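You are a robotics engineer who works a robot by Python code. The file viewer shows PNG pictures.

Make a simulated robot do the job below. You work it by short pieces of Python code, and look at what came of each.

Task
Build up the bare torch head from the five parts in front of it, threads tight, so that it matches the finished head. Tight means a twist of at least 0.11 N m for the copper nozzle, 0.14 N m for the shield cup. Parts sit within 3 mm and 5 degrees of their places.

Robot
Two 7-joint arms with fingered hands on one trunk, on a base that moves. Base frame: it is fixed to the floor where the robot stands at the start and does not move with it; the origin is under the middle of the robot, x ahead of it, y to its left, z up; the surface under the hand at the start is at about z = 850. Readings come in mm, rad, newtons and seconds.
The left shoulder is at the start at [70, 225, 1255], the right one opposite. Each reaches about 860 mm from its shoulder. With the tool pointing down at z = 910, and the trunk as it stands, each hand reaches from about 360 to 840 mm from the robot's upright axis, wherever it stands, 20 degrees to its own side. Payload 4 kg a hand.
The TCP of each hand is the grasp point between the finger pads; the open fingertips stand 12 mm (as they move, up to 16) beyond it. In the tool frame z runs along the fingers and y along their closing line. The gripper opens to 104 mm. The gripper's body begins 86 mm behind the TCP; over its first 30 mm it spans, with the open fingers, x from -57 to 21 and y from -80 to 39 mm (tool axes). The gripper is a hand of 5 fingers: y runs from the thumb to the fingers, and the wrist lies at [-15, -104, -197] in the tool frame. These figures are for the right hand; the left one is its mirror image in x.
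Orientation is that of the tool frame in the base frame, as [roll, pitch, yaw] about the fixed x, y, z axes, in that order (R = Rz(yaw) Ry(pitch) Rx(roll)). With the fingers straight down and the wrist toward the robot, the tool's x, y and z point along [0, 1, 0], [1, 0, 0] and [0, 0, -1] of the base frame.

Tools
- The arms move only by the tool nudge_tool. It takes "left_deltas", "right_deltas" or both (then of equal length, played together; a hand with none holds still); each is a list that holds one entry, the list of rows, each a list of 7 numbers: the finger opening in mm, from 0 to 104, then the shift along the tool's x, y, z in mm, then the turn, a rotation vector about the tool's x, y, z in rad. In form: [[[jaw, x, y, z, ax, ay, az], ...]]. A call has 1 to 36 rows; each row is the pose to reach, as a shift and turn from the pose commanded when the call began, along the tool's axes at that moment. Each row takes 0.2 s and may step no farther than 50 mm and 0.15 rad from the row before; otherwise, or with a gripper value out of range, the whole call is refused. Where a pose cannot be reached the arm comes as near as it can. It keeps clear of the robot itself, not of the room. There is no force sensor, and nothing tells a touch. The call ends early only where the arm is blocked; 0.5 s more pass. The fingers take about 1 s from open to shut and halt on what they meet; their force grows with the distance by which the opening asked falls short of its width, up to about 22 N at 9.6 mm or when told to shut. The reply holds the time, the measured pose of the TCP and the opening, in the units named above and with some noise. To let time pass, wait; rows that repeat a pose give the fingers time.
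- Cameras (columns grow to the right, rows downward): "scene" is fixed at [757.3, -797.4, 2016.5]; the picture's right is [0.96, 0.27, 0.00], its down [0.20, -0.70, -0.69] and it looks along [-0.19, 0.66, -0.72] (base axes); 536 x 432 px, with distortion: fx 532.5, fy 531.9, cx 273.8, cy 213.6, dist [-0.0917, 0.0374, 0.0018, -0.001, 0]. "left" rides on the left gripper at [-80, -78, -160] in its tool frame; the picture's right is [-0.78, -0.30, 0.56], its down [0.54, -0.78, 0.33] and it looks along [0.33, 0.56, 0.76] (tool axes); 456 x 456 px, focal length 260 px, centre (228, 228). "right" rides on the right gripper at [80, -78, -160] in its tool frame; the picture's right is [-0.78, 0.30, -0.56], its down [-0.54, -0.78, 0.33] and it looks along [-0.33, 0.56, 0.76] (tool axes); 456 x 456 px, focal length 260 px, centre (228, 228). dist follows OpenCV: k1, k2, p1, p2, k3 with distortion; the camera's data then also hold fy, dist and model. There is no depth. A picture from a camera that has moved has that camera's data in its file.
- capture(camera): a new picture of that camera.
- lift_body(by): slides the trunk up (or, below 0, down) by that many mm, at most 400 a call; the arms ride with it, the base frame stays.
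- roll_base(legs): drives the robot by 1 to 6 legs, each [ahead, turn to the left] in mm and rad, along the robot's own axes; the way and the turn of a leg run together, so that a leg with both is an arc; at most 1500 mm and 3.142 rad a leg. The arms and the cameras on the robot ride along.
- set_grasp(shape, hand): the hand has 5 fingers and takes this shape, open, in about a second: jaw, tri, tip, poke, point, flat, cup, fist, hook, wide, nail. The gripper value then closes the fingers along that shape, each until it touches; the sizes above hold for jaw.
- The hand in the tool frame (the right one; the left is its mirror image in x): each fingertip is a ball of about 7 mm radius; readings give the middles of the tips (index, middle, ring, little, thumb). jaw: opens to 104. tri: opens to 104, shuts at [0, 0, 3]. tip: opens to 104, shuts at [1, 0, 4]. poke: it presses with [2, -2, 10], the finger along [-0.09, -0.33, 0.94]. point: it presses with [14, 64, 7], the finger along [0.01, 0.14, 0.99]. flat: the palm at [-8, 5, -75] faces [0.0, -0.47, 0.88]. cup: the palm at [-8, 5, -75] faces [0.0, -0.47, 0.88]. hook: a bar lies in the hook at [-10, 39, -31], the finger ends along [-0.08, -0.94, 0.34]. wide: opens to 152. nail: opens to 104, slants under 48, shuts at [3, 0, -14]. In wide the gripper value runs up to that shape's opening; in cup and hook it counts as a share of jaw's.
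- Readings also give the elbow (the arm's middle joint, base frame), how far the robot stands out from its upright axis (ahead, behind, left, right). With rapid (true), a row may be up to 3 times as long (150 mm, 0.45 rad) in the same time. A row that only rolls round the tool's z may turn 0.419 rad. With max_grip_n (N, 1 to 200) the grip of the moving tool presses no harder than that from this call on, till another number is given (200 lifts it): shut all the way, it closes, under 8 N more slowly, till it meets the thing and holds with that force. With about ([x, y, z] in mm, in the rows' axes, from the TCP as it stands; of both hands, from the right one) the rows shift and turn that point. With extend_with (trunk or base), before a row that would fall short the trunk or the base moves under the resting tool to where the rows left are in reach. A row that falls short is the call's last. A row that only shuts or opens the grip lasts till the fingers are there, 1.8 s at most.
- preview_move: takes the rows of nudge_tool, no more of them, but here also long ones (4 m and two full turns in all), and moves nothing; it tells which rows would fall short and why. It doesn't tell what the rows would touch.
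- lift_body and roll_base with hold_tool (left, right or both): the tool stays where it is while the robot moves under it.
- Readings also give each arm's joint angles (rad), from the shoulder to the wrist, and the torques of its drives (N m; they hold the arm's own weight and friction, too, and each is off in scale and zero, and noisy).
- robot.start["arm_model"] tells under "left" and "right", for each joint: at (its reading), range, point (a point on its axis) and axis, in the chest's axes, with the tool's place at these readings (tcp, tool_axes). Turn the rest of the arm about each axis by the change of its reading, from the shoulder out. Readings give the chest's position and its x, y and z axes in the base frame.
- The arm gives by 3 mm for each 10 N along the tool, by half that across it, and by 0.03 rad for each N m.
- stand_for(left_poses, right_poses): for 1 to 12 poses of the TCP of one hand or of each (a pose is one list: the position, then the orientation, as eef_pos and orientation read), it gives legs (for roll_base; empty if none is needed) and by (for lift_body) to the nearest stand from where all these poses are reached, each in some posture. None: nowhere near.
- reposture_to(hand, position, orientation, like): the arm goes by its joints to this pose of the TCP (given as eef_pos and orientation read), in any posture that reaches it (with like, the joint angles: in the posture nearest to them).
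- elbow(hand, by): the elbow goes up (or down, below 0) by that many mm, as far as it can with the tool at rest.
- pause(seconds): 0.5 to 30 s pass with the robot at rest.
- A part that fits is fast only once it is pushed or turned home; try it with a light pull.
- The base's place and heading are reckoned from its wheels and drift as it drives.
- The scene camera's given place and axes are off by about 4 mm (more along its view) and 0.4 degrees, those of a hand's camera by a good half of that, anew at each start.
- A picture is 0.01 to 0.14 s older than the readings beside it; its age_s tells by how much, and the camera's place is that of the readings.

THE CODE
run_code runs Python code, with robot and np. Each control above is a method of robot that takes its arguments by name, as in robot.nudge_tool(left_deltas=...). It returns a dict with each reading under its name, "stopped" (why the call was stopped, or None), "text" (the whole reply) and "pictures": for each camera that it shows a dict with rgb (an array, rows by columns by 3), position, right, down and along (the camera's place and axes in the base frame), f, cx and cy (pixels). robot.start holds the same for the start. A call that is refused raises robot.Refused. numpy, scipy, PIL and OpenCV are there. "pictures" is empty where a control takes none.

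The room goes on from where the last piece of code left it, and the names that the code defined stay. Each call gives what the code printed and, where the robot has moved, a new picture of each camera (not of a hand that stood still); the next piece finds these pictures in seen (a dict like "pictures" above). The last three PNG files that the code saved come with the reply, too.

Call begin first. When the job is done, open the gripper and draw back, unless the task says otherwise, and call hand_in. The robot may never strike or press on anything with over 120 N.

Request:
begin()

```text
The code runs in /workdir/runs/start0.
t: 0.0
left_eef_pos: [409.0, 413.9, 1162.0]
left_orientation: [-3.141, 0.001, 1.572]
left_opening: 103.5
left_shape: jaw
left_fingertips: [[-5.7, 58.1, 2.8], [11.3, 58.5, 4.1], [28.1, 60.1, -0.3], [43.7, 57.4, -19.5], [-0.6, -59.1, 1.5]]
left_joint angles: [-0.002, 1.281, 0.592, 2.197, 1.34, -1.644, 0.449]
left_joint torques: [6.99, 11.93, 5.76, 0.58, -0.3, 0.57, 0.13]
left_elbow: [86.0, 542.0, 1170.9]
right_eef_pos: [440.6, 32.1, 1155.3]
right_orientation: [3.141, -0.001, 1.57]
right_opening: 103.6
right_shape: jaw
right_fingertips: [[6.1, 58.3, 2.7], [-11.3, 59.0, 3.5], [-28.0, 58.8, -0.3], [-42.5, 56.5, -18.7], [0.1, -59.1, 1.3]]
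right_joint angles: [1.553, 0.201, -1.23, 2.033, 1.026, -1.983, 1.6]
right_joint torques: [10.62, 1.23, 7.49, -0.19, -0.6, 0.26, 0.03]
right_elbow: [396.6, -273.0, 1254.0]
trunk travel left (down, up): [-750.0, 190.0]
robot x, y, heading: [3.2, -3.3, -0.003]
stands out: [516.0, 270.0, 618.0, 342.0]
chest position: [-0.4, 0.6, 1253.8]
chest axes: [[1.0, 0.0, -0.0002], [0.0, 1.0, -0.0002], [0.0002, 0.0002, 1.0]]
at 0 s; pictures: scene, right, left
```

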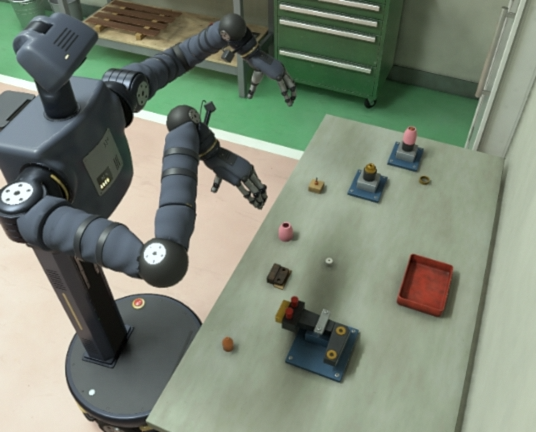

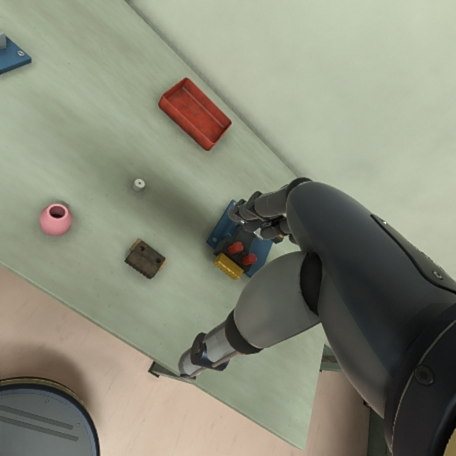

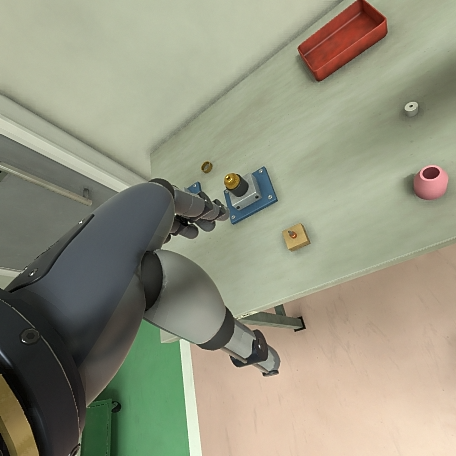

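```python
import numpy as np, cv2
from PIL import Image
S=robot.start
print(S.keys())
for k,p in S['pictures'].items():
    print(k,{a:(b if a!='rgb' else b.shape) for a,b in p.items()})
print(S['arm_model'])
def up(img,name,box=None,s=3):
    im=Image.fromarray(np.asarray(img).astype(np.uint8))
    if box: im=im.crop(box)
    im=im.resize((im.width*s,im.height*s),Image.BICUBIC); im.save(name)
up(S['pictures']['scene']['rgb'],'a.png',(200,100,536,432),4)
up(S['pictures']['left']['rgb'],'b.png',(150,60,456,280),4)
up(S['pictures']['right']['rgb'],'c.png',(0,20,300,300),4)
```

```text
dict_keys(['stopped', 'text', 't', 'left_eef_pos', 'left_orientation', 'left_opening', 'left_shape', 'left_fingertips', 'left_joint angles', 'left_joint torques', 'left_elbow', 'right_eef_pos', 'right_orientation', 'right_opening', 'right_shape', 'right_fingertips', 'right_joint angles', 'right_joint torques', 'right_elbow', 'trunk travel left (down, up)', 'robot x, y, heading', 'stands out', 'chest position', 'chest axes', 'pictures', 'arm_model'])
scene {'position': array([ 757.3, -797.4, 2016.5]), 'right': array([0.9625, 0.2713, 0.    ]), 'down': array([ 0.1965, -0.6972, -0.6894]), 'along': array([-0.187 ,  0.6636, -0.7243]), 'f': 532.5, 'cx': 273.8, 'cy': 213.6, 'fy': 531.9, 'dist': array([-0.0917,  0.0374,  0.0018, -0.001 ,  0.    ]), 'model': 'radial', 'age_s': 0.076, 'rgb': (432, 536, 3)}
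right {'position': array([ 361. ,  112.4, 1315.5]), 'right': array([ 0.2959, -0.7759,  0.5571]), 'down': array([-0.777 , -0.5348, -0.3322]), 'along': array([ 0.5557, -0.3346, -0.7611]), 'f': 259.6, 'cx': 228.0, 'cy': 228.0, 'age_s': 0.028, 'rgb': (456, 456, 3)}
left {'position': array([ 331.1,  334.6, 1321.6]), 'right': array([-0.296 , -0.7761, -0.5569]), 'down': array([-0.7762,  0.5352, -0.3333]), 'along': array([ 0.5567,  0.3336, -0.7608]), 'f': 259.6, 'cx': 228.0, 'cy': 228.0, 'age_s': 0.03, 'rgb': (456, 456, 3)}
{'left': {'at': [-0.0014, 1.28142, 0.59184, 2.19685, 1.34059, -1.64427, 0.44838], 'range': [[-1.15192, 2.96706], [-0.40143, 2.56563], [-2.56563, 2.56563], [0.03491, 2.51327], [-2.86234, 2.86234], [-2.00713, 2.00713], [-3.00197, 3.00197]], 'point': [[69.8, 154.8, 0.1], [69.8, 224.8, 0.1], [69.8, 319.6, -28.1], [86.3, 544.2, -83.3], [162.8, 518.7, -22.2], [304.8, 427.5, 104.2], [337.9, 427.5, 60.2]], 'axis': [[0.0, -1.0, -0.0002], [1.0, 0.0, -0.0012], [0.0004, -0.9585, 0.2852], [0.5568, -0.2367, -0.7962], [-0.6733, 0.4327, -0.5995], [-0.3465, -0.901, -0.261], [-0.602, 0.0002, 0.7985]], 'slides': [False, False, False, False, False, False, False], 'tcp': [409.2, 412.5, -93.1], 'tool_axes': [[0.0004, 1.0, 0.0001], [1.0, -0.0004, 0.0002], [0.0002, 0.0001, -1.0]]}, 'right': {'at': [1.55317, 0.20106, -1.23011, 2.03261, 1.0266, -1.98287, 1.60029], 'range': [[-1.15192, 2.96706], [-0.40143, 2.56563], [-2.56563, 2.56563], [0.03491, 2.51327], [-2.86234, 2.86234], [-2.00713, 2.00713], [-3.00197, 3.00197]], 'point': [[69.8, -155.2, 0.0], [69.8, -225.2, 0.0], [166.8, -245.0, -1.7], [397.0, -272.7, 1.0], [390.2, -177.2, 33.8], [334.8, 15.9, 97.9], [367.9, 15.9, 54.0]], 'axis': [[0.0, -1.0, -0.0002], [-0.0175, 0.0002, -0.9998], [0.9797, -0.1997, -0.0171], [-0.0503, -0.3276, 0.9435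], [-0.2629, 0.9157, 0.304], [0.7983, 0.0295, 0.6016], [0.6018, 0.0005, -0.7986]], 'slides': [False, False, False, False, False, False, False], 'tcp': [439.2, 31.0, -99.4], 'tool_axes': [[-0.0003, 1.0, 0.0004], [1.0, 0.0003, 0.0], [0.0, 0.0004, -1.0]]}}
at 0 s; pictures: a.png, b.png, c.png
```

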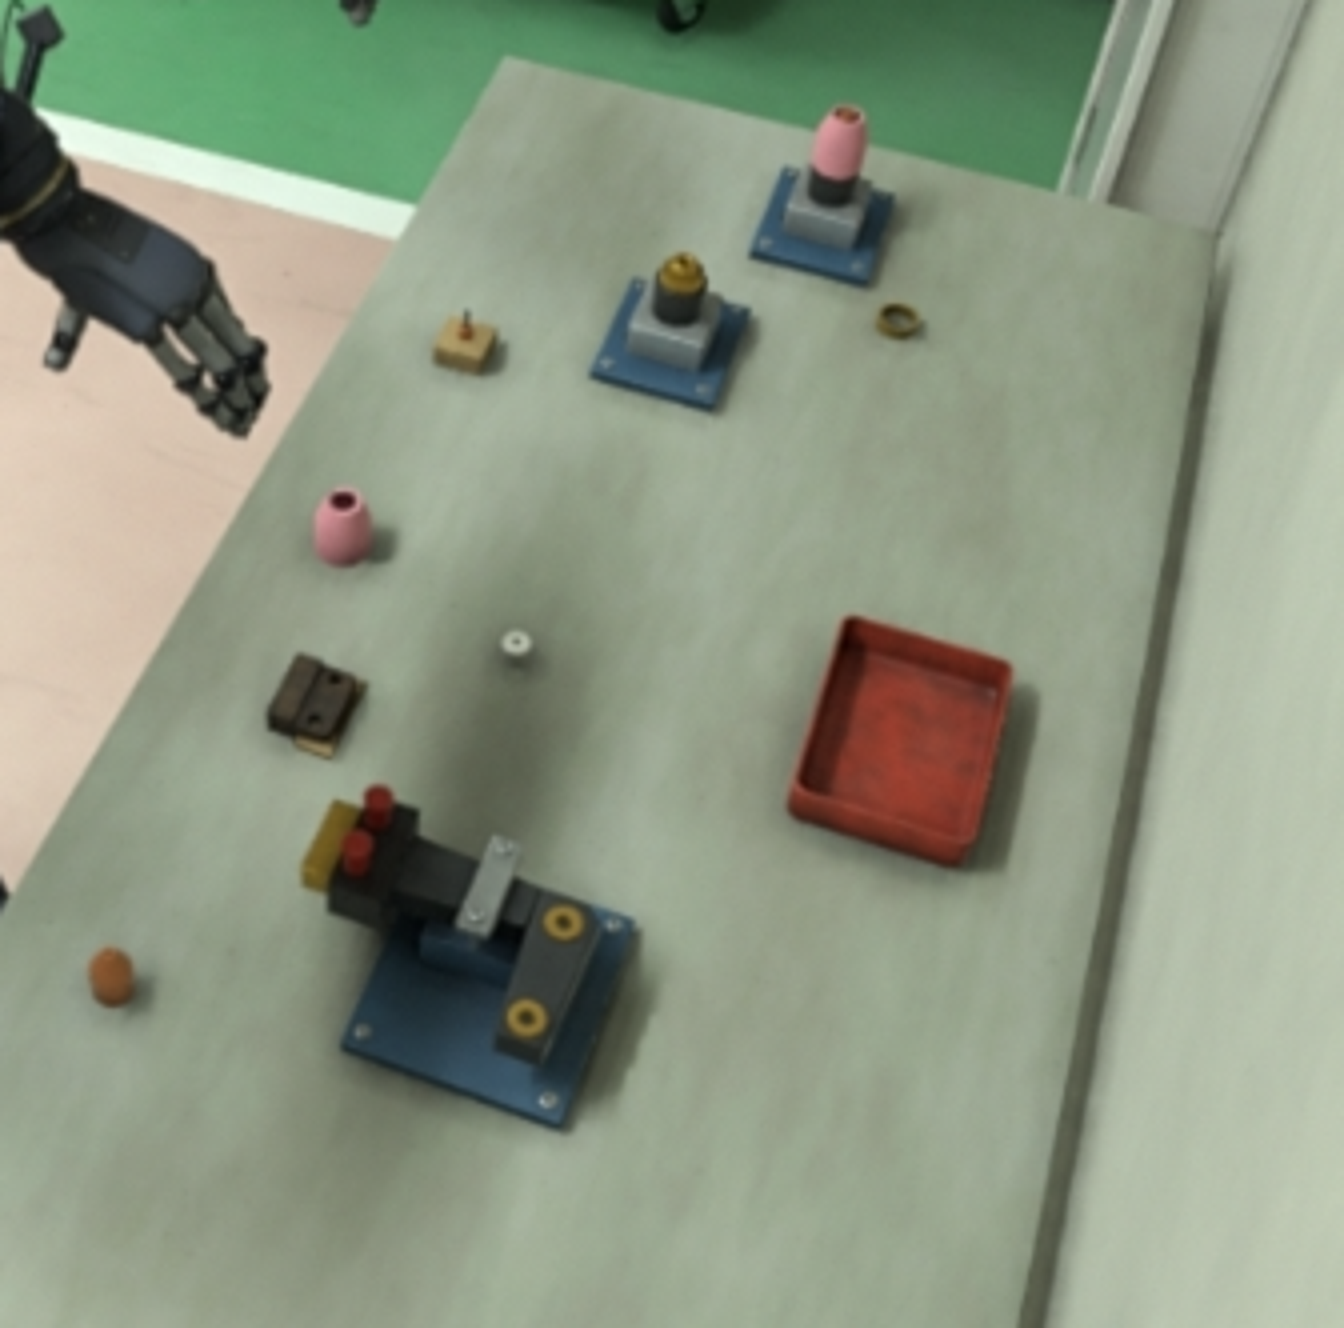

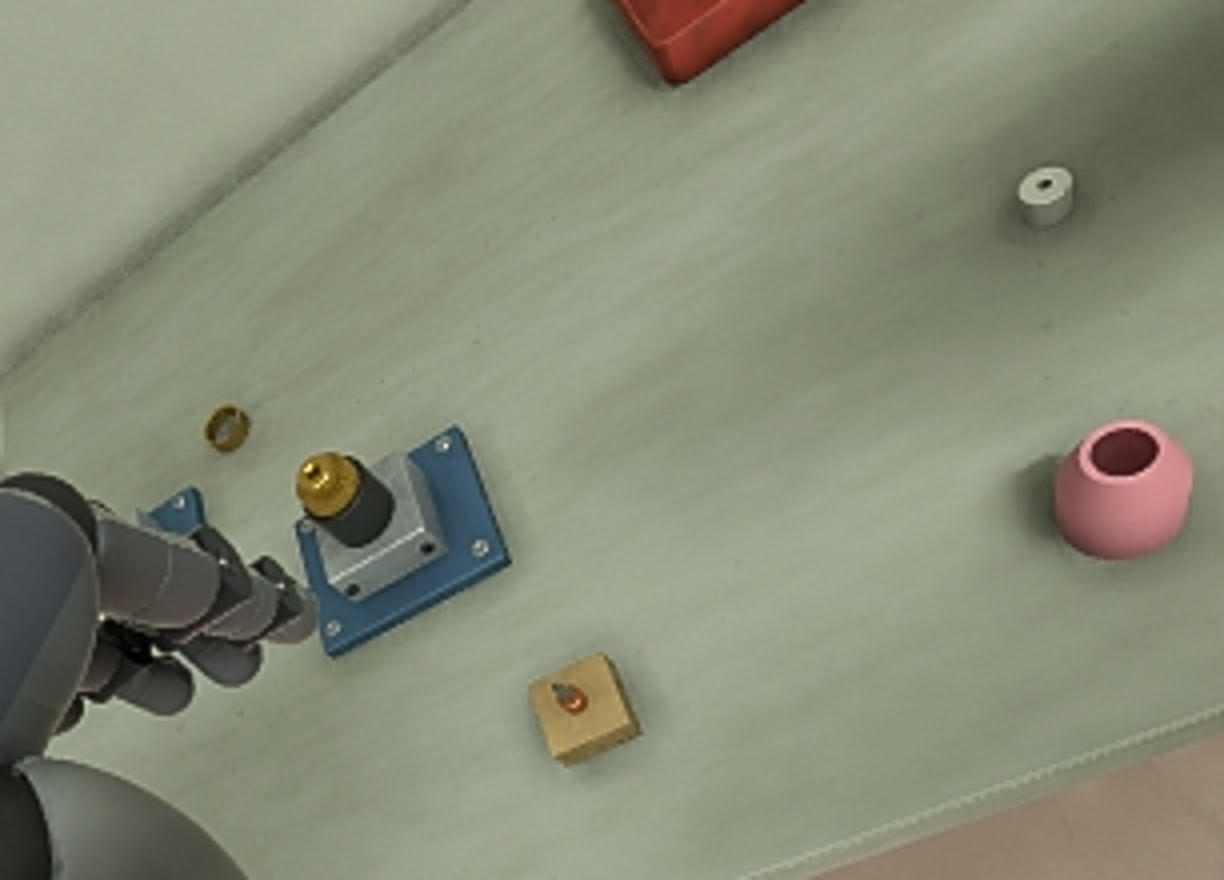

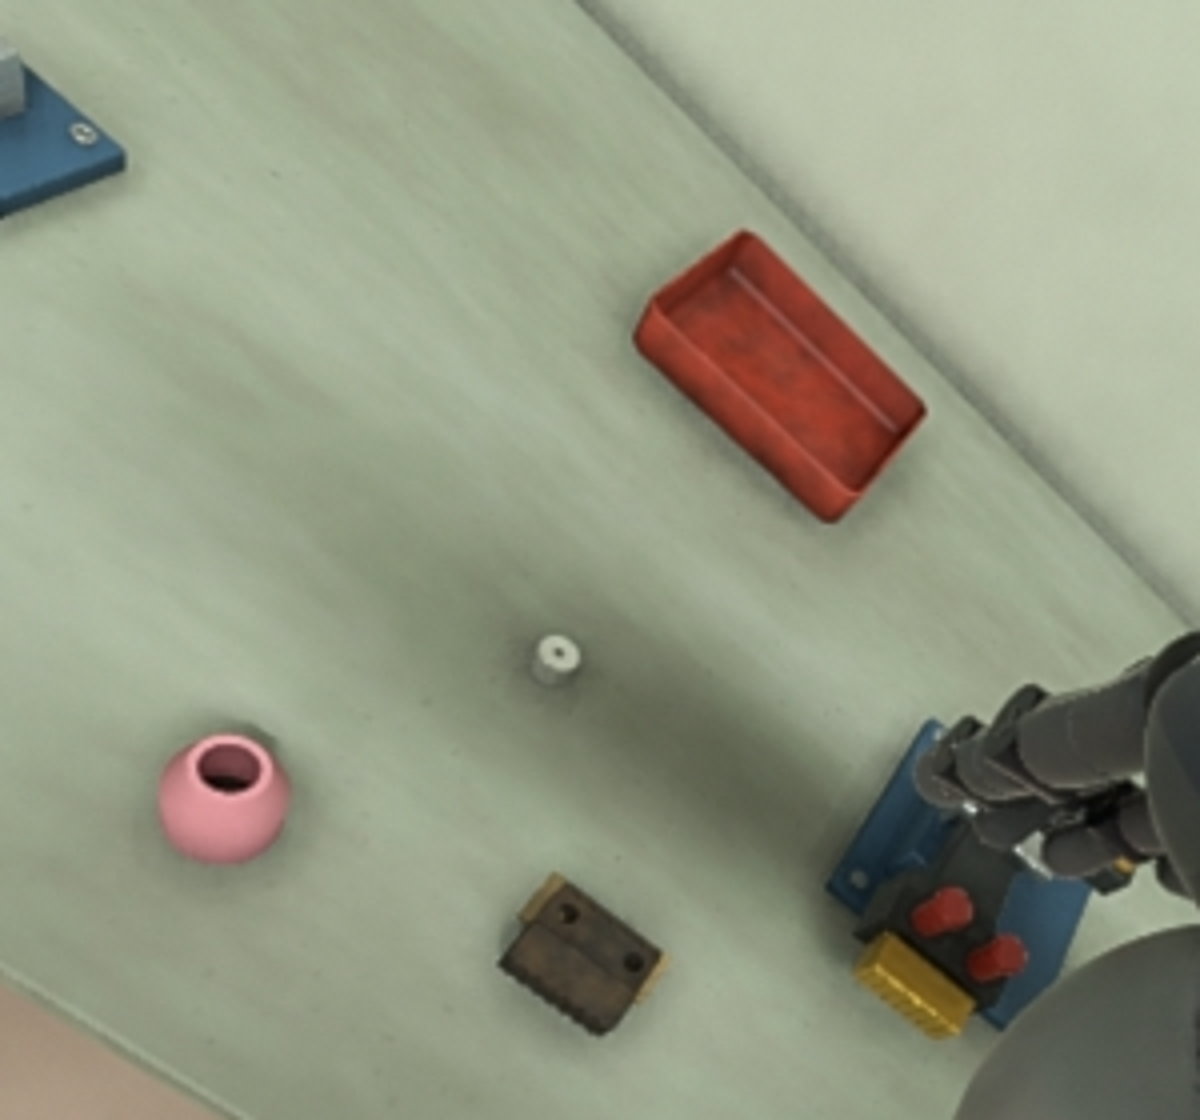

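```python
from scipy.spatial.transform import Rotation as Rot
import time, pickle
np.set_printoptions(precision=2,suppress=True,linewidth=160)
def ray(p,u,v):
    if 'dist' in p and p.get('dist') is not None:
        K=np.array([[p['f'],0,p['cx']],[0,p.get('fy',p['f']),p['cy']],[0,0,1]])
        x,y=cv2.undistortPoints(np.array([[[u,v]]],float),K,np.array(p['dist'],float))[0,0]
    else:
        x,y=(u-p['cx'])/p['f'],(v-p['cy'])/p['f']
    d=np.array(p['right'])*x+np.array(p['down'])*y+np.array(p['along'])
    return np.array(p['position'],float),d/np.linalg.norm(d)
def onz(p,u,v,z):
    o,d=ray(p,u,v); return o+d*(z-o[2])/d[2]
def proj(p,X):
    X=np.atleast_2d(np.array(X,float))-np.array(p['position'])
    c=np.stack([X@p['right'],X@p['down'],X@p['along']],1)
    if 'dist' in p and p.get('dist') is not None:
        K=np.array([[p['f'],0,p['cx']],[0,p.get('fy',p['f']),p['cy']],[0,0,1]])
        return cv2.projectPoints(c,np.zeros(3),np.zeros(3),K,np.array(p['dist'],float))[0].reshape(-1,2).squeeze()
    return np.stack([p['cx']+p['f']*c[:,0]/c[:,2],p['cy']+p['f']*c[:,1]/c[:,2]],1).squeeze()
def tri(obs):
    A=np.zeros((3,3));b=np.zeros(3);rs=[]
    for p,u,v in obs:
        o,d=ray(p,u,v);M=np.eye(3)-np.outer(d,d);A+=M;b+=M@o;rs.append((o,M))
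    X=np.linalg.solve(A,b)
    return X,np.array([np.linalg.norm(M@(X-o)) for o,M in rs])
P0=S['pictures']
sc=lambda x,y:(P0['scene'],200+x/4-.375,100+y/4-.375)
lf=lambda x,y:(P0['left'],150+x/4-.375,60+y/4-.375)
rt=lambda x,y:(P0['right'],x/4-.375,20+y/4-.375)
print('cup top',tri([sc(343,499),lf(1125,451),rt(229,765)]))
print('white top',tri([sc(516,641),lf(1045,184),rt(558,652)]))
print('head top',tri([sc(682,261),lf(313,468)]))
print('pin top',tri([sc(467,312),lf(556,686)]))
print('ring',tri([sc(898,320),lf(227,428)]))
print('plate corner',tri([sc(592,374),lf(511,560),]))
print('nozzle',onz(*sc(112,990),855))
print('fin head',onz(*sc(847,113),960))
for q in [(505,57),(1215,235),(0,910)]: print(onz(*sc(*q),850))
```

```text
cup top (array([513.54, 190.75, 904.18]), array([0.76, 0.05, 0.72]))
white top (array([654.25, 124.22, 871.01]), array([0.25, 0.2 , 0.43]))
head top (array([708.92, 455.64, 951.62]), array([0.55, 0.55]))
pin top (array([554.93, 408.71, 901.56]), array([0.68, 0.68]))
ring (array([882.51, 531.24, 865.14]), array([1.7, 1.7]))
plate corner (array([655.98, 405.89, 862.41]), array([1.21, 1.21]))
nozzle [ 471.16 -197.23  855.  ]
fin head [812.76 666.38 960.  ]
[503.33 815.31 850.  ]
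[1142.65  737.63  850.  ]
[ 383.38 -160.42  850.  ]
at 0 s; pictures: none, as the robot has not moved
```

```python
last=dict(S)
def Rof(o): return Rot.from_euler('xyz',o).as_matrix()
def meas(h,r=None):
    r=r or last
    return np.array(r[h+'_eef_pos'],float),Rof(r[h+'_orientation'])
cmd={}
jaw={'left':104.,'right':104.}
def sync(h=None):
    for k in ([h] if h else ['left','right']): cmd[k]=meas(k)
sync()
def Rz(a): return Rot.from_euler('z',a,degrees=True).as_matrix()
def Ry(a): return Rot.from_euler('y',a,degrees=True).as_matrix()
def Rx(a): return Rot.from_euler('x',a,degrees=True).as_matrix()
RD=np.array([[0,1,0],[1,0,0],[0,0,-1.]]).T
def down(yaw=0): return Rz(yaw)@RD
def upd(r):
    global last
    last={**last,**r}
    if r.get('stopped'): print('STOPPED:',r['stopped'])
    return r
def rows_for(h,poses):
    p0,R0=cmd[h]
    return [[float(j)]+list(map(float,R0.T@(p-p0)))+list(map(float,Rot.from_matrix(R0.T@R).as_rotvec())) for p,R,j in poses]
def play(h,poses,**kw):
    r=None
    for i in range(0,len(poses),36):
        ch=poses[i:i+36]
        r=upd(getattr(robot,'nudge_tool')(**{h+'_deltas':[rows_for(h,ch)]},**kw))
        jaw[h]=ch[-1][2]
        if r.get('stopped'):
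            sync(h); print(r['text'][:600]); return r
        cmd[h]=(np.array(ch[-1][0],float),np.array(ch[-1][1],float))
    return r
def path(p0,R0,p,R,j0,j,step=30,astep=0.12,n=None):
    rv=Rot.from_matrix(R0.T@R).as_rotvec()
    n=n or max(1,int(np.ceil(max(np.linalg.norm(p-p0)/step,np.linalg.norm(rv)/astep))))
    return [(p0+(p-p0)*k/n,R0@Rot.from_rotvec(rv*k/n).as_matrix(),j) for k in range(1,n+1)]
def go(h,p=None,R=None,j=None,step=30,astep=0.12,hold=0,**kw):
    p0,R0=cmd[h]
    p=p0 if p is None else np.array(p,float); R=R0 if R is None else R; j=jaw[h] if j is None else j
    ps=path(p0,R0,p,R,jaw[h],j,step,astep); ps+= [ps[-1]]*hold
    return play(h,ps,**kw)
def prev(h,p,R,j=None):
    r=robot.preview_move(**{h+'_deltas':[rows_for(h,[(np.array(p,float),R,jaw[h] if j is None else j)])]})
    return r['text']
def st(h):
    p,R=meas(h); pc,Rc=cmd[h]
    print(h,'pos',p,'err',p-pc,'rot err(deg)',np.degrees(Rot.from_matrix(R@Rc.T).as_rotvec()),'open',last[h+'_opening'],'q',np.array(last[h+'_joint angles']))
pics={}
def cap(c,name=None):
    r=upd(robot.capture(camera=c)); p=r['pictures'][c]; p['r']={k:v for k,v in r.items() if k!='pictures'}
    if name: pics[name]=p
    return p
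def zoom(p,X,name,half=40,s=10):
    u,v=proj(p,X) if len(X)==3 else X
    u0,v0=int(round(u))-half,int(round(v))-half
    up(p['rgb'],name,(u0,v0,u0+2*half,v0+2*half),s); print(name,'origin',u0,v0,'scale',s)
    return (p,u0,v0,s)
def zp(z,x,y): return (z[0],z[1]+(x+.5)/z[3]-.5,z[2]+(y+.5)/z[3]-.5)
print(prev('left',[640,480,1060],down(0)))
print(prev('left',[700,520,1020],down(0)))
```

```text
every row is in reach
left fingertips at the last pose, as now bent (base frame): [[699.0, 472.0, 1057.0], [700.0, 489.0, 1056.0], [701.0, 506.0, 1060.0], [698.0, 521.0, 1079.0], [582.0, 479.0, 1058.0]]
every row is in reach
left fingertips at the last pose, as now bent (base frame): [[759.0, 512.0, 1017.0], [760.0, 529.0, 1016.0], [761.0, 546.0, 1020.0], [758.0, 561.0, 1039.0], [642.0, 519.0, 1018.0]]
at 0 s; pictures: scene
```

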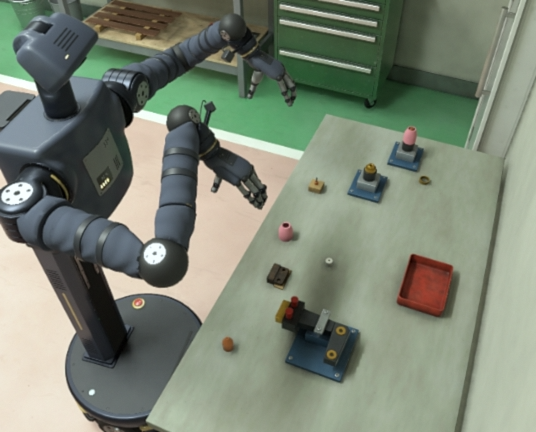

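```python
go('left',[600,540,1020],down(0)); st('left')
p=cap('left','L1')
up(p['rgb'],'a.png',None,2)
z1=zoom(p,[709,456,930],'b.png',50,10)
z2=zoom(p,[555,409,880],'c.png',50,10)
```

```text
left pos [ 598.4  535.7 1018.9] err [-1.6 -4.3 -1.1] rot err(deg) [-0.23  0.09 -0.05] open 103.9 q [ 0.72  1.04 -0.33  1.28  1.1  -1.23 -0.1 ]
b.png origin 251 121 scale 10
c.png origin 396 231 scale 10
at 2 s; pictures: scene, left, a.png, b.png, c.png
```

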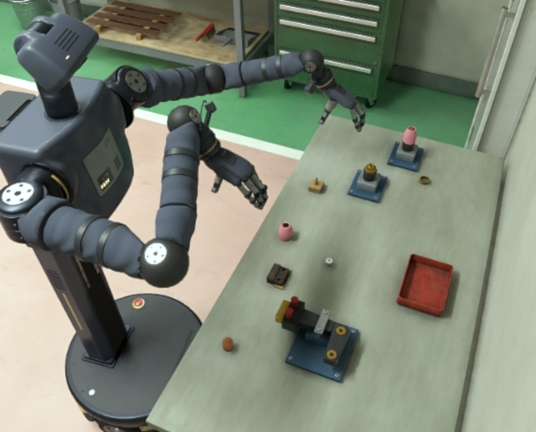

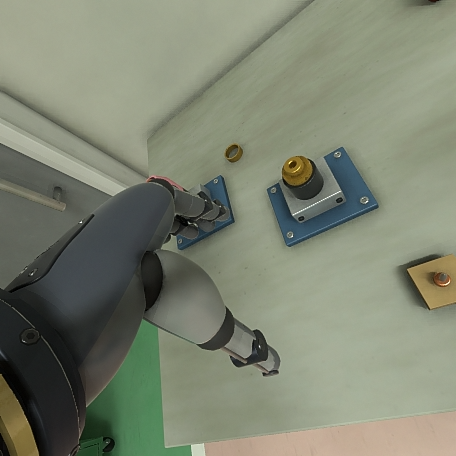

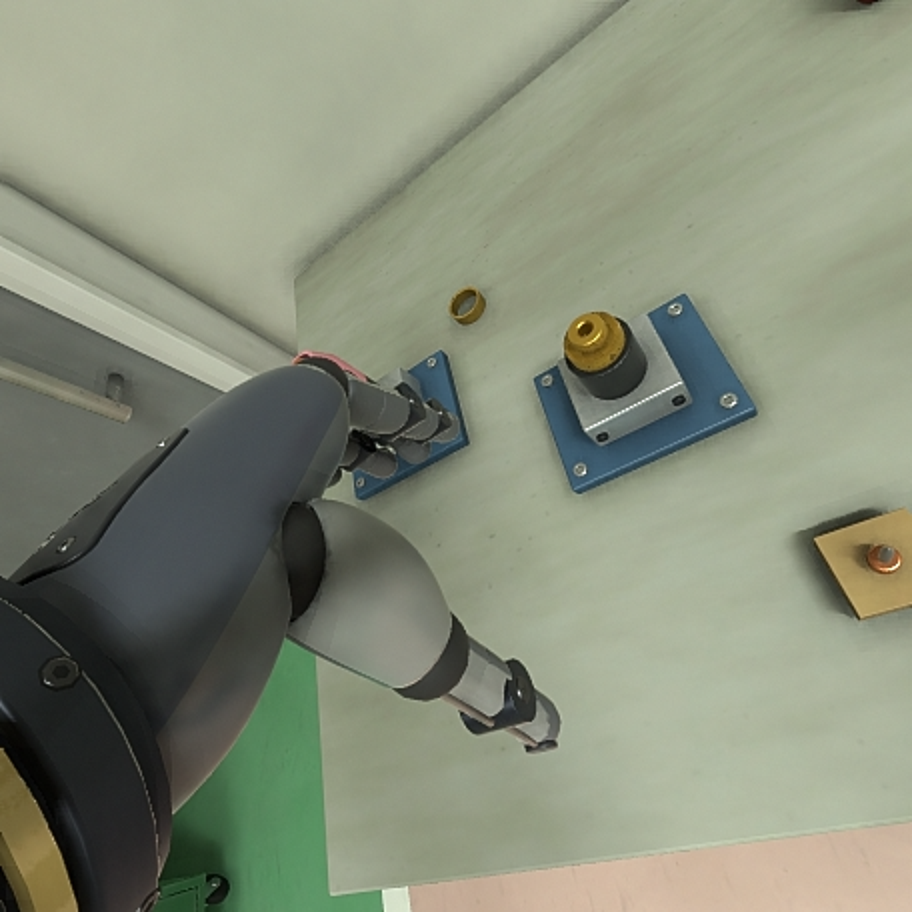

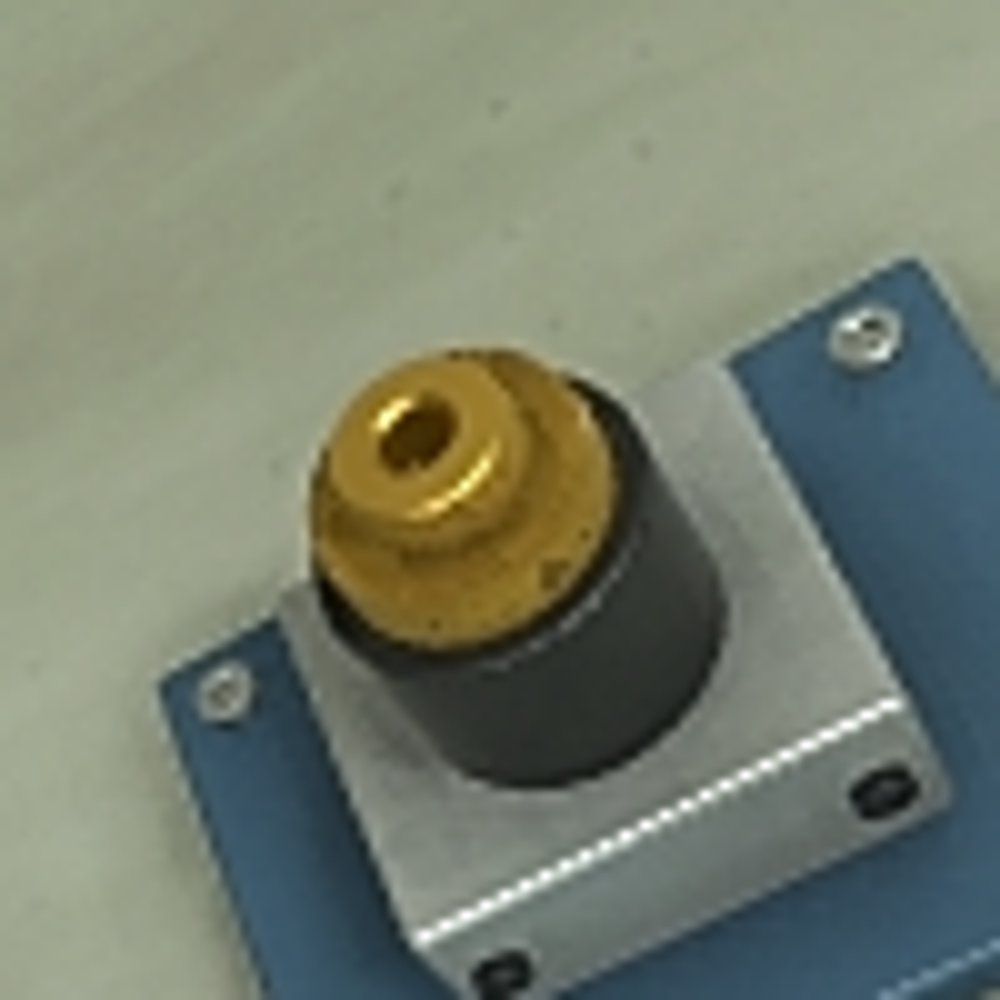

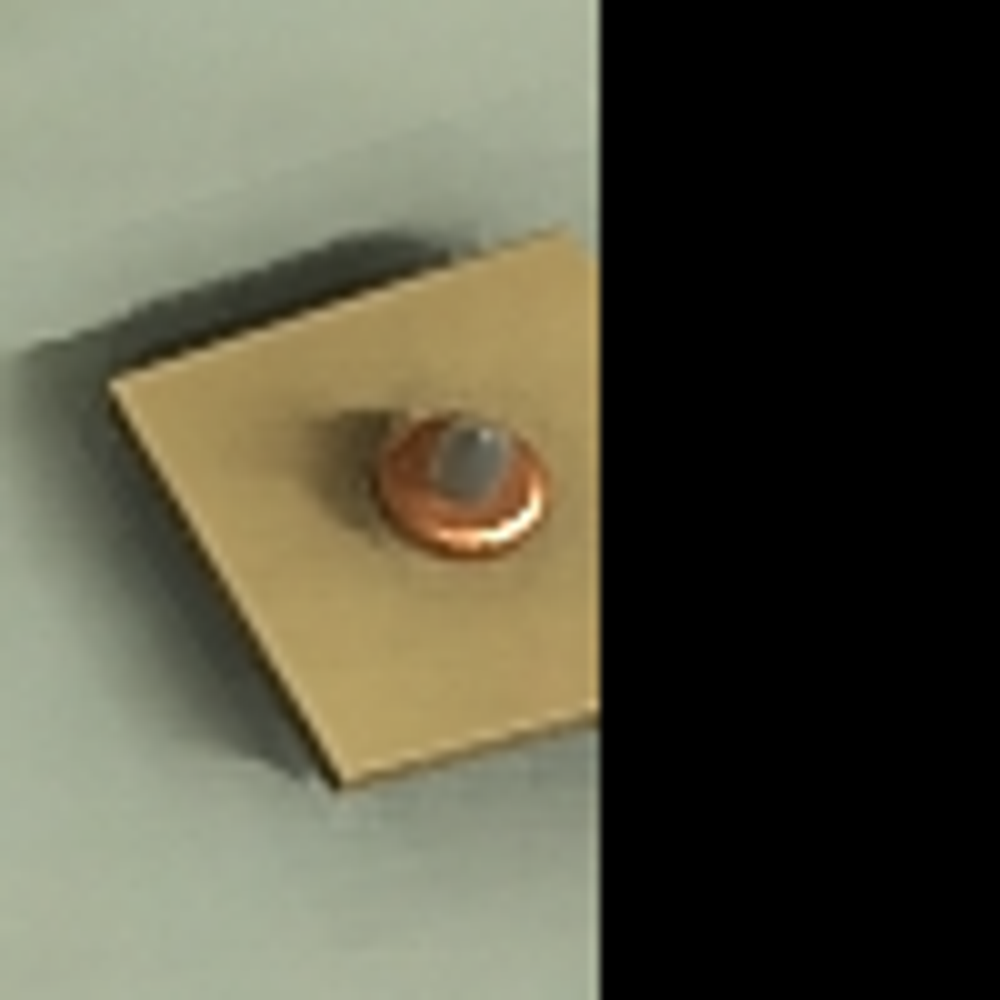

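```python
for i in range(5):
    p=cap('left'); r=p['r']; print(r.get('t'),r.get('left_eef_pos'),r.get('left_orientation'),p['position'],p['along'],r.get('robot x, y, heading'),r.get('chest position'))
print(r['text'])
print(prev('left',[680,700,1050],down(10)))
print(prev('left',[700,660,1050],down(20)))
```

```text
None None None [ 521.8  456.9 1178.1] [ 0.55  0.33 -0.76] None None
None None None [ 521.8  456.9 1178.1] [ 0.55  0.33 -0.76] None None
None None None [ 521.8  456.9 1178.1] [ 0.55  0.33 -0.76] None None
None None None [ 521.8  456.9 1178.1] [ 0.55  0.33 -0.76] None None
None None None [ 521.8  456.9 1178.1] [ 0.55  0.33 -0.76] None None
taken
left hand would fall short: row 1 (row 1: the arm is stretched; short by 58.0 mm and 0.052 rad; no clear posture reaches the last pose from here; it does with the base 200.0 mm ahead and 0.0 to the left; with extend_with the robot looks for a place from which the rows are in reach)
left fingertips at the last pose, as now bent (base frame): [[739.0, 703.0, 1047.0], [737.0, 719.0, 1046.0], [735.0, 736.0, 1050.0], [730.0, 751.0, 1069.0], [623.0, 688.0, 1048.0]]
left hand would fall short: row 1 (row 1: the arm is stretched; short by 32.0 mm and 0.07 rad; no clear posture reaches the last pose from here; it does with the base 100.0 mm ahead and 0.0 to the left; it does with the tool turned by [0.471, -0.227, 0.0] rad about the base axes; with extend_with the robot looks for a place from which the rows are in reach)
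left fingertips at the last pose, as now bent (base frame): [[757.0, 673.0, 1047.0], [753.0, 689.0, 1046.0], [748.0, 705.0, 1050.0], [740.0, 718.0, 1069.0], [645.0, 638.0, 1048.0]]
at 2 s; pictures: scene
```

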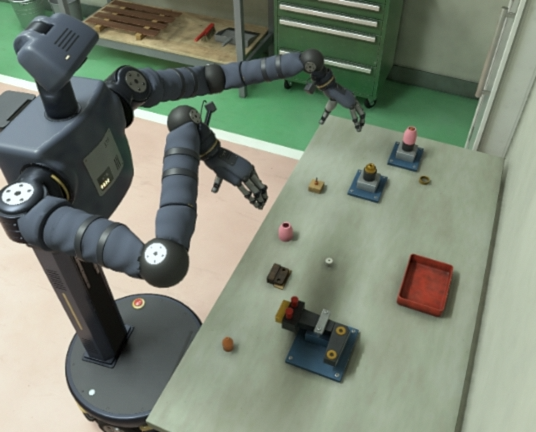

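```python
def rd(s=0.5):
    return upd(robot.pause(seconds=s))
for i in range(6):
    r=rd(); p=cap('left')
    pm,Rm=meas('left')
    print(r.get('t'),r.get('left_eef_pos'),r.get('left_orientation'),p['position'],Rm.T@(p['position']-pm),r.get('right_eef_pos'),r.get('robot x, y, heading'),r.get('chest position'))
print(r['text'])
```

```text
2.8 [598.8, 535.8, 1018.8] [-3.141, -0.001, 1.572] [ 521.7  456.9 1178.8] [ -78.65  -77.29 -160.03] [440.8, 31.4, 1155.5] [3.2, -3.3, -0.003] [-0.1, 0.7, 1253.4]
3.3 [598.6, 535.9, 1019.0] [-3.141, -0.001, 1.572] [ 521.4  457.  1179. ] [ -78.65  -77.39 -160.03] [440.6, 31.4, 1155.6] [3.2, -3.3, -0.003] [-0.2, 0.7, 1253.4]
3.8 [598.4, 535.9, 1019.1] [-3.141, -0.001, 1.572] [ 521.3  457.  1179. ] [ -78.65  -77.29 -159.93] [440.5, 31.4, 1155.7] [3.2, -3.3, -0.003] [-0.3, 0.7, 1253.4]
4.3 [598.4, 535.9, 1019.1] [-3.141, -0.001, 1.572] [ 521.3  457.  1179.1] [ -78.65  -77.29 -160.03] [440.5, 31.4, 1155.7] [3.2, -3.3, -0.003] [-0.4, 0.7, 1253.4]
4.8 [598.4, 535.8, 1019.1] [-3.141, -0.001, 1.572] [ 521.3  456.9 1179.1] [ -78.65  -77.29 -160.03] [440.6, 32.3, 1155.2] [3.2, -3.3, -0.003] [-0.4, 0.7, 1253.4]
5.4 [598.4, 535.8, 1019.1] [-3.141, -0.001, 1.572] [ 521.3  456.9 1179.1] [ -78.65  -77.29 -160.03] [440.6, 32.3, 1155.2] [3.2, -3.3, -0.003] [-0.4, 0.7, 1253.4]
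t: 5.4
left_eef_pos: [598.4, 535.8, 1019.1]
left_orientation: [-3.141, -0.001, 1.572]
left_opening: 103.9
left_shape: jaw
left_fingertips: [[-5.7, 58.1, 2.8], [11.3, 58.5, 4.1], [28.1, 60.1, -0.3], [43.7, 57.4, -19.5], [-0.6, -59.1, 1.5]]
left_joint angles: [0.717, 1.038, -0.325, 1.283, 1.1, -1.222, -0.096]
left_joint torques: [13.72, 10.21, 6.35, 3.89, 0.16, 0.67, 0.12]
left_elbow: [197.8, 505.5, 1136.9]
right_eef_pos: [440.6, 32.3, 1155.2]
right_orientation: [3.141, -0.001, 1.57]
right_opening: 103.6
right_shape: jaw
right_fingertips: [[6.1, 58.3, 2.7], [-11.3, 59.0, 3.5], [-28.0, 58.8, -0.3], [-42.5, 56.5, -18.7], [0.1, -59.1, 1.3]]
right_joint angles: [1.553, 0.201, -1.23, 2.032, 1.026, -1.983, 1.599]
right_joint torques: [10.24, 0.83, 6.74, 0.07, -0.63, 0.26, 0.07]
right_elbow: [396.6, -273.0, 1254.0]
trunk travel left (down, up): [-750.0, 190.0]
robot x, y, heading: [3.2, -3.3, -0.003]
stands out: [676.0, 270.0, 599.0, 342.0]
chest position: [-0.4, 0.7, 1253.4]
chest axes: [[1.0, 0.0, -0.0002], [0.0, 1.0, -0.0002], [0.0002, 0.0002, 1.0]]
at 5 s; pictures: scene
```

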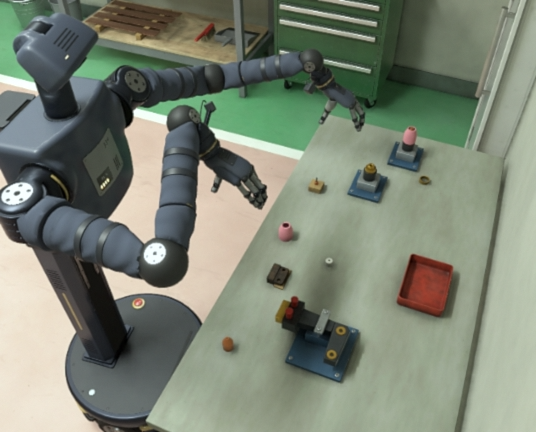

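```python
def mv(h,p=None,R=None,j=None,fix=0,**kw):
    """free-air move, relative to the measured pose"""
    pc,Rc=cmd[h]
    p=pc if p is None else np.array(p,float); R=Rc if R is None else R
    sync(h)
    r=go(h,p,R,j,**kw)
    for i in range(fix):
        if r.get('stopped'): break
        pm,Rm=meas(h)
        if np.linalg.norm(pm-p)<0.35 and np.linalg.norm(Rot.from_matrix(Rm.T@R).as_rotvec())<0.004: break
        sync(h); r=go(h,p,R,j,hold=1)
    return r
mv('left',[500,480,1150],down(0))
print(prev('right',[440,-260,950],down(0)))
mv('right',[440,-260,1100],down(0)); mv('right',[440,-270,950],down(0)); st('right')
p=cap('right','R1')
z1=zoom(p,[471,-197,865],'b.png',40,10)
```

```text
every row is in reach
right fingertips at the last pose, as now bent (base frame): [[497.0, -255.0, 947.0], [498.0, -272.0, 946.0], [498.0, -289.0, 950.0], [496.0, -304.0, 969.0], [380.0, -261.0, 948.0]]
right pos [ 441.8 -268.9  952.7] err [1.8 1.1 2.7] rot err(deg) [ 0.06  0.09 -0.05] open 103.5 q [ 1.19  1.3  -1.57  2.32  0.62 -1.11  1.26]
b.png origin 88 192 scale 10
at 11 s; pictures: scene, right, left, b.png
```

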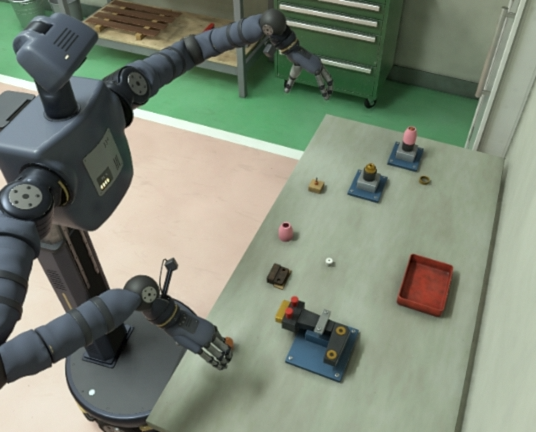

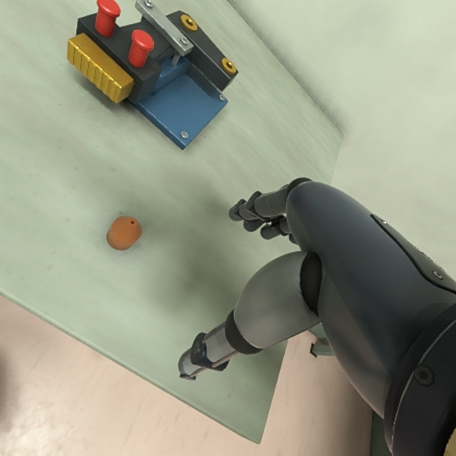

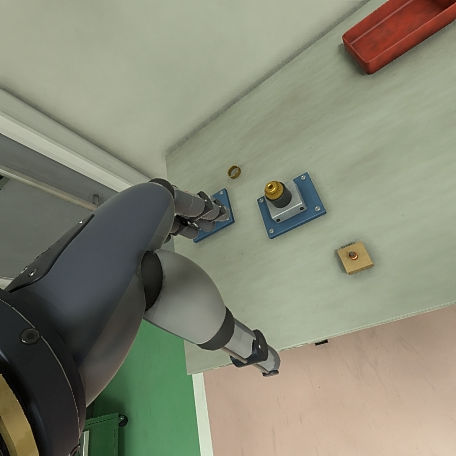

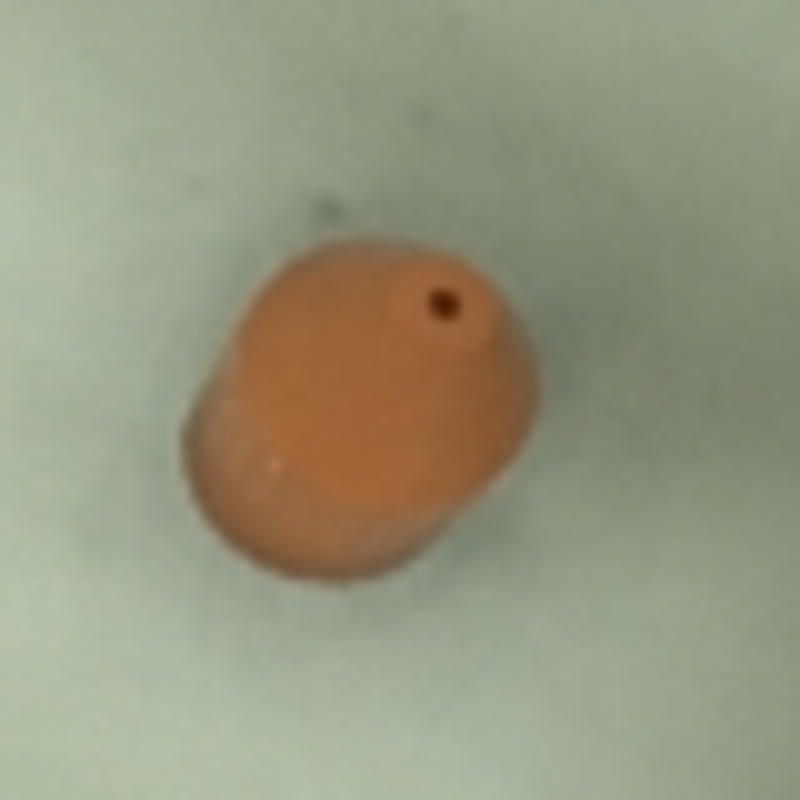

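```python
print(prev('right',[380,-230,920],down(20)))
mv('right',[390,-250,930],down(0)); st('right')
p=cap('right','R2')
z2=zoom(p,[471,-197,865],'b.png',40,10)
mv('right',[520,-290,950],down(0)); st('right')
p=cap('right','R3')
z3=zoom(p,[471,-197,865],'c.png',40,10)
```

```text
every row is in reach
right fingertips at the last pose, as now bent (base frame): [[435.0, -204.0, 919.0], [442.0, -219.0, 918.0], [447.0, -235.0, 922.0], [451.0, -250.0, 941.0], [327.0, -250.0, 920.0]]
right pos [ 390.8 -248.   930.5] err [0.8 2.  0.5] rot err(deg) [ 0.06 -0.15 -0.05] open 103.5 q [ 1.16  1.3  -1.71  2.46  0.41 -1.17  1.44]
b.png origin 136 156 scale 10
right pos [ 522.3 -288.9  948.9] err [ 2.3  1.1 -1.1] rot err(deg) [0.11 0.21 0.07] open 103.5 q [ 1.28  1.18 -1.59  2.03  0.77 -0.99  1.09]
c.png origin 8 258 scale 10
at 13 s; pictures: scene, right, b.png, c.png
```

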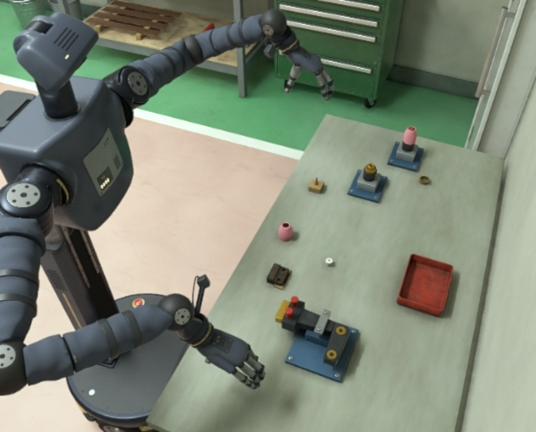

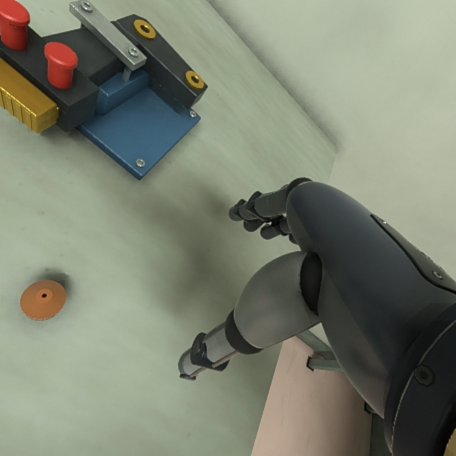

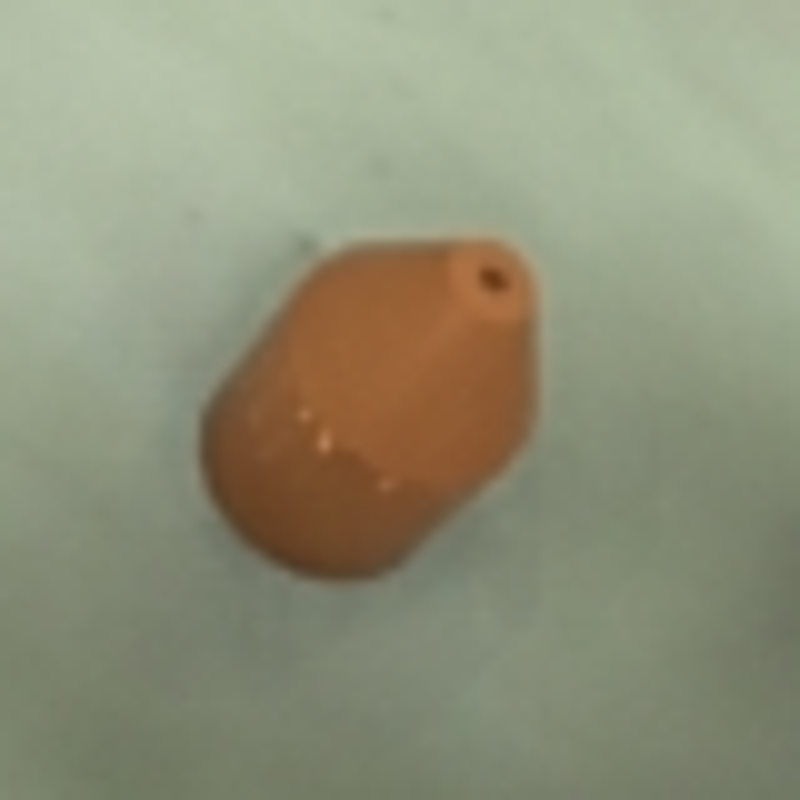

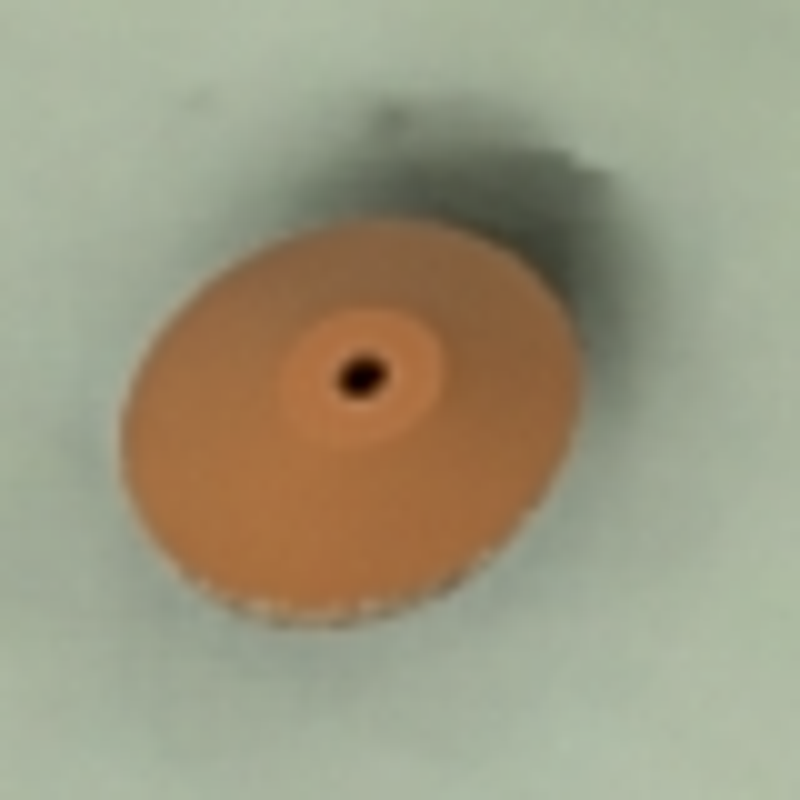

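```python
X,res=tri([zp(z1,444,303),zp(z2,492,279),zp(z3,361,376)]);print(X,res)
Xs,res=tri([zp(z1,328,210),zp(z2,305,243),zp(z3,392,120)]);print('speck',Xs,res)
def circ(c,r,ax=(0,0,1),n=72):
    ax=np.array(ax,float);ax/=np.linalg.norm(ax)
    a=np.cross(ax,[1,0,0]) if abs(ax[0])<.9 else np.cross(ax,[0,1,0]);a/=np.linalg.norm(a);b=np.cross(ax,a)
    t=np.linspace(0,2*np.pi,n,endpoint=False)
    return np.array(c,float)+r*(np.outer(np.cos(t),a)+np.outer(np.sin(t),b))
def crop(p,X,half=40,s=10,curves=(),pts=(),gain=1.0,gamma=1.0):
    u,v=proj(p,X) if len(X)==3 else X
    u0,v0=int(round(u))-half,int(round(v))-half
    im=Image.fromarray(p['rgb'].astype(np.uint8)).crop((u0,v0,u0+2*half,v0+2*half)).resize((2*half*s,)*2,Image.BICUBIC)
    a=np.array(im)
    if gain!=1 or gamma!=1: a=(np.clip((a/255.)**gamma*gain,0,1)*255).astype(np.uint8)
    a=np.ascontiguousarray(a)
    cols=[(0,0,255),(255,0,0),(0,255,255),(255,0,255),(255,255,0),(0,255,0)]
    for i,c in enumerate(curves):
        q=(np.atleast_2d(proj(p,c))-[u0,v0]+.5)*s-.5
        for k in q: cv2.circle(a,tuple(np.round(k*16).astype(int).tolist()),16,cols[i%6],-1,cv2.LINE_AA,4)
    for i,c in enumerate(pts):
        q=(proj(p,c)-[u0,v0]+.5)*s-.5
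        cv2.drawMarker(a,tuple(np.round(q).astype(int).tolist()),cols[i%6],cv2.MARKER_CROSS,12,1)
    return a,(p,u0,v0,s)
def show(name,*cs):
    Image.fromarray(np.concatenate([c[0] for c in cs],1)).save(name)
    return [c[1] for c in cs]
def prof(c,pr,ax=(0,0,1)):
    ax=np.array(ax,float)
    return [circ(np.array(c,float)+ax*z,r,ax) for r,z in pr]
c=[X[0],X[1],0]
cv=prof(c,[(14,Xs[2]),(14,Xs[2]+22),(4.5,X[2])])
show('a.png',*[crop(pics[k],[X[0],X[1],868],30,8,cv) for k in ['R1','R2','R3']])
```

```text
[ 468.78 -194.17  892.71] [0.78 0.05 0.74]
speck [ 491.93 -181.08  849.69] [0.77 0.43 1.17]
at 13 s; pictures: a.png
```

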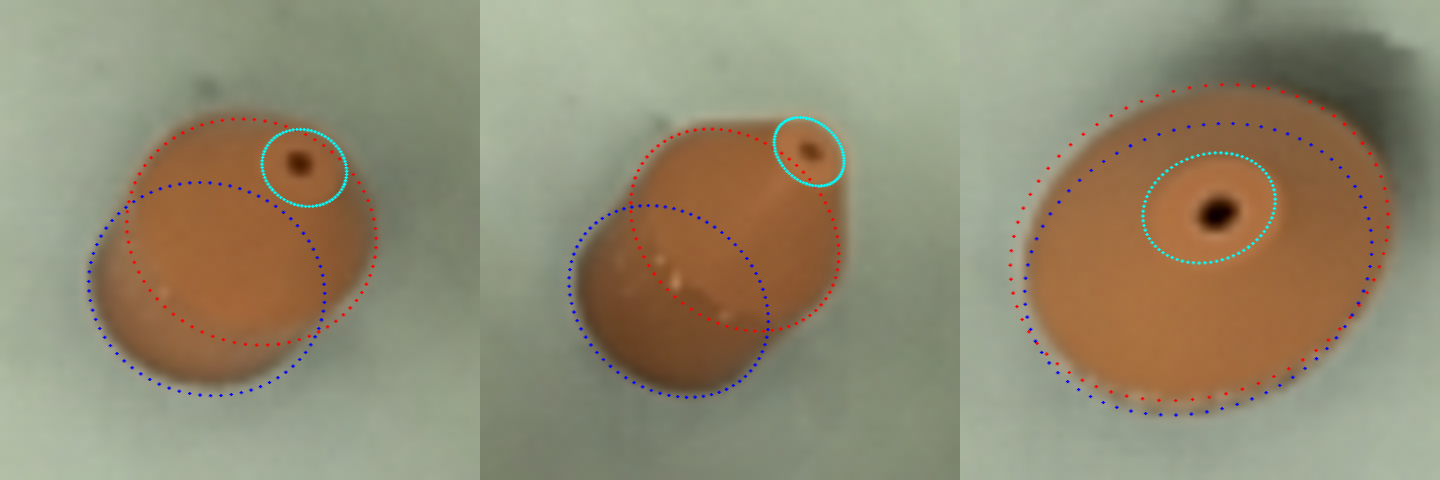

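```python
mv('right',[480,-250,1130],down(0))
AM=S['arm_model']
from scipy.optimize import least_squares
def fk(h,q,full=False):
    m=AM[h]; R=np.eye(3); t=np.zeros(3); pts=[]
    for i in range(7):
        a=np.array(m['axis'][i],float);a/=np.linalg.norm(a); c=np.array(m['point'][i],float)
        pts.append(R@c+t)
        Ri=Rot.from_rotvec(a*(q[i]-m['at'][i])).as_matrix()
        t=R@(c-Ri@c)+t; R=R@Ri
    p=R@np.array(m['tcp'])+t; Rt=R@np.array(m['tool_axes']).T
    return (p,Rt,pts) if full else (p,Rt)
for h in ['left','right']:
    p,R=fk(h,last[h+'_joint angles']); print(p+np.array(last['chest position']),last[h+'_eef_pos'])
def ik(h,p,R,q0,w=0.5):
    lo,hi=np.array(AM[h]['range']).T
    q0=np.clip(q0,lo+.06,hi-.06)
    def f(q):
        pp,RR=fk(h,q); return np.r_[pp-p,200*Rot.from_matrix(RR@R.T).as_rotvec(),w*(q-q0)]
    s=least_squares(f,q0,bounds=(lo+.05,hi-.05),max_nfev=30)
    return s.x,np.linalg.norm(s.fun[:6])
def yawrange(h,p):
    q0,e=ik(h,np.array(p,float),down(0),np.array(S[h+'_joint angles']) if h=='left' else np.array([1.28,1.18,-1.59,2.03,0.77,-0.99,1.09]))
    if e>1: return None
    out=[]
    for sg in (-1,1):
        q=q0;y=0
        while abs(y)<200:
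            q2,e=ik(h,np.array(p,float),down(y+sg*10),q)
            if e>1: break
            q=q2;y+=sg*10
        out.append(y)
    return out
t0=time.time()
for x in (450,530,600):
    for y in (0,120,240):
        print(x,y,yawrange('left',[x,y,-290]))
print(time.time()-t0)
```

```text
[ 501.71  480.12 1153.13] [500.2, 482.3, 1152.4]
[ 480.66 -252.14 1129.  ] [478.9, -250.6, 1127.7]
450 0 [-200, 70]
450 120 [-200, 80]
450 240 [-200, 90]
530 0 [-200, 120]
530 120 [-200, 100]
530 240 [-200, 110]
600 0 [-130, 50]
600 120 [-150, 70]
600 240 [-160, 150]
34.63347816467285
at 15 s; pictures: scene, right
```

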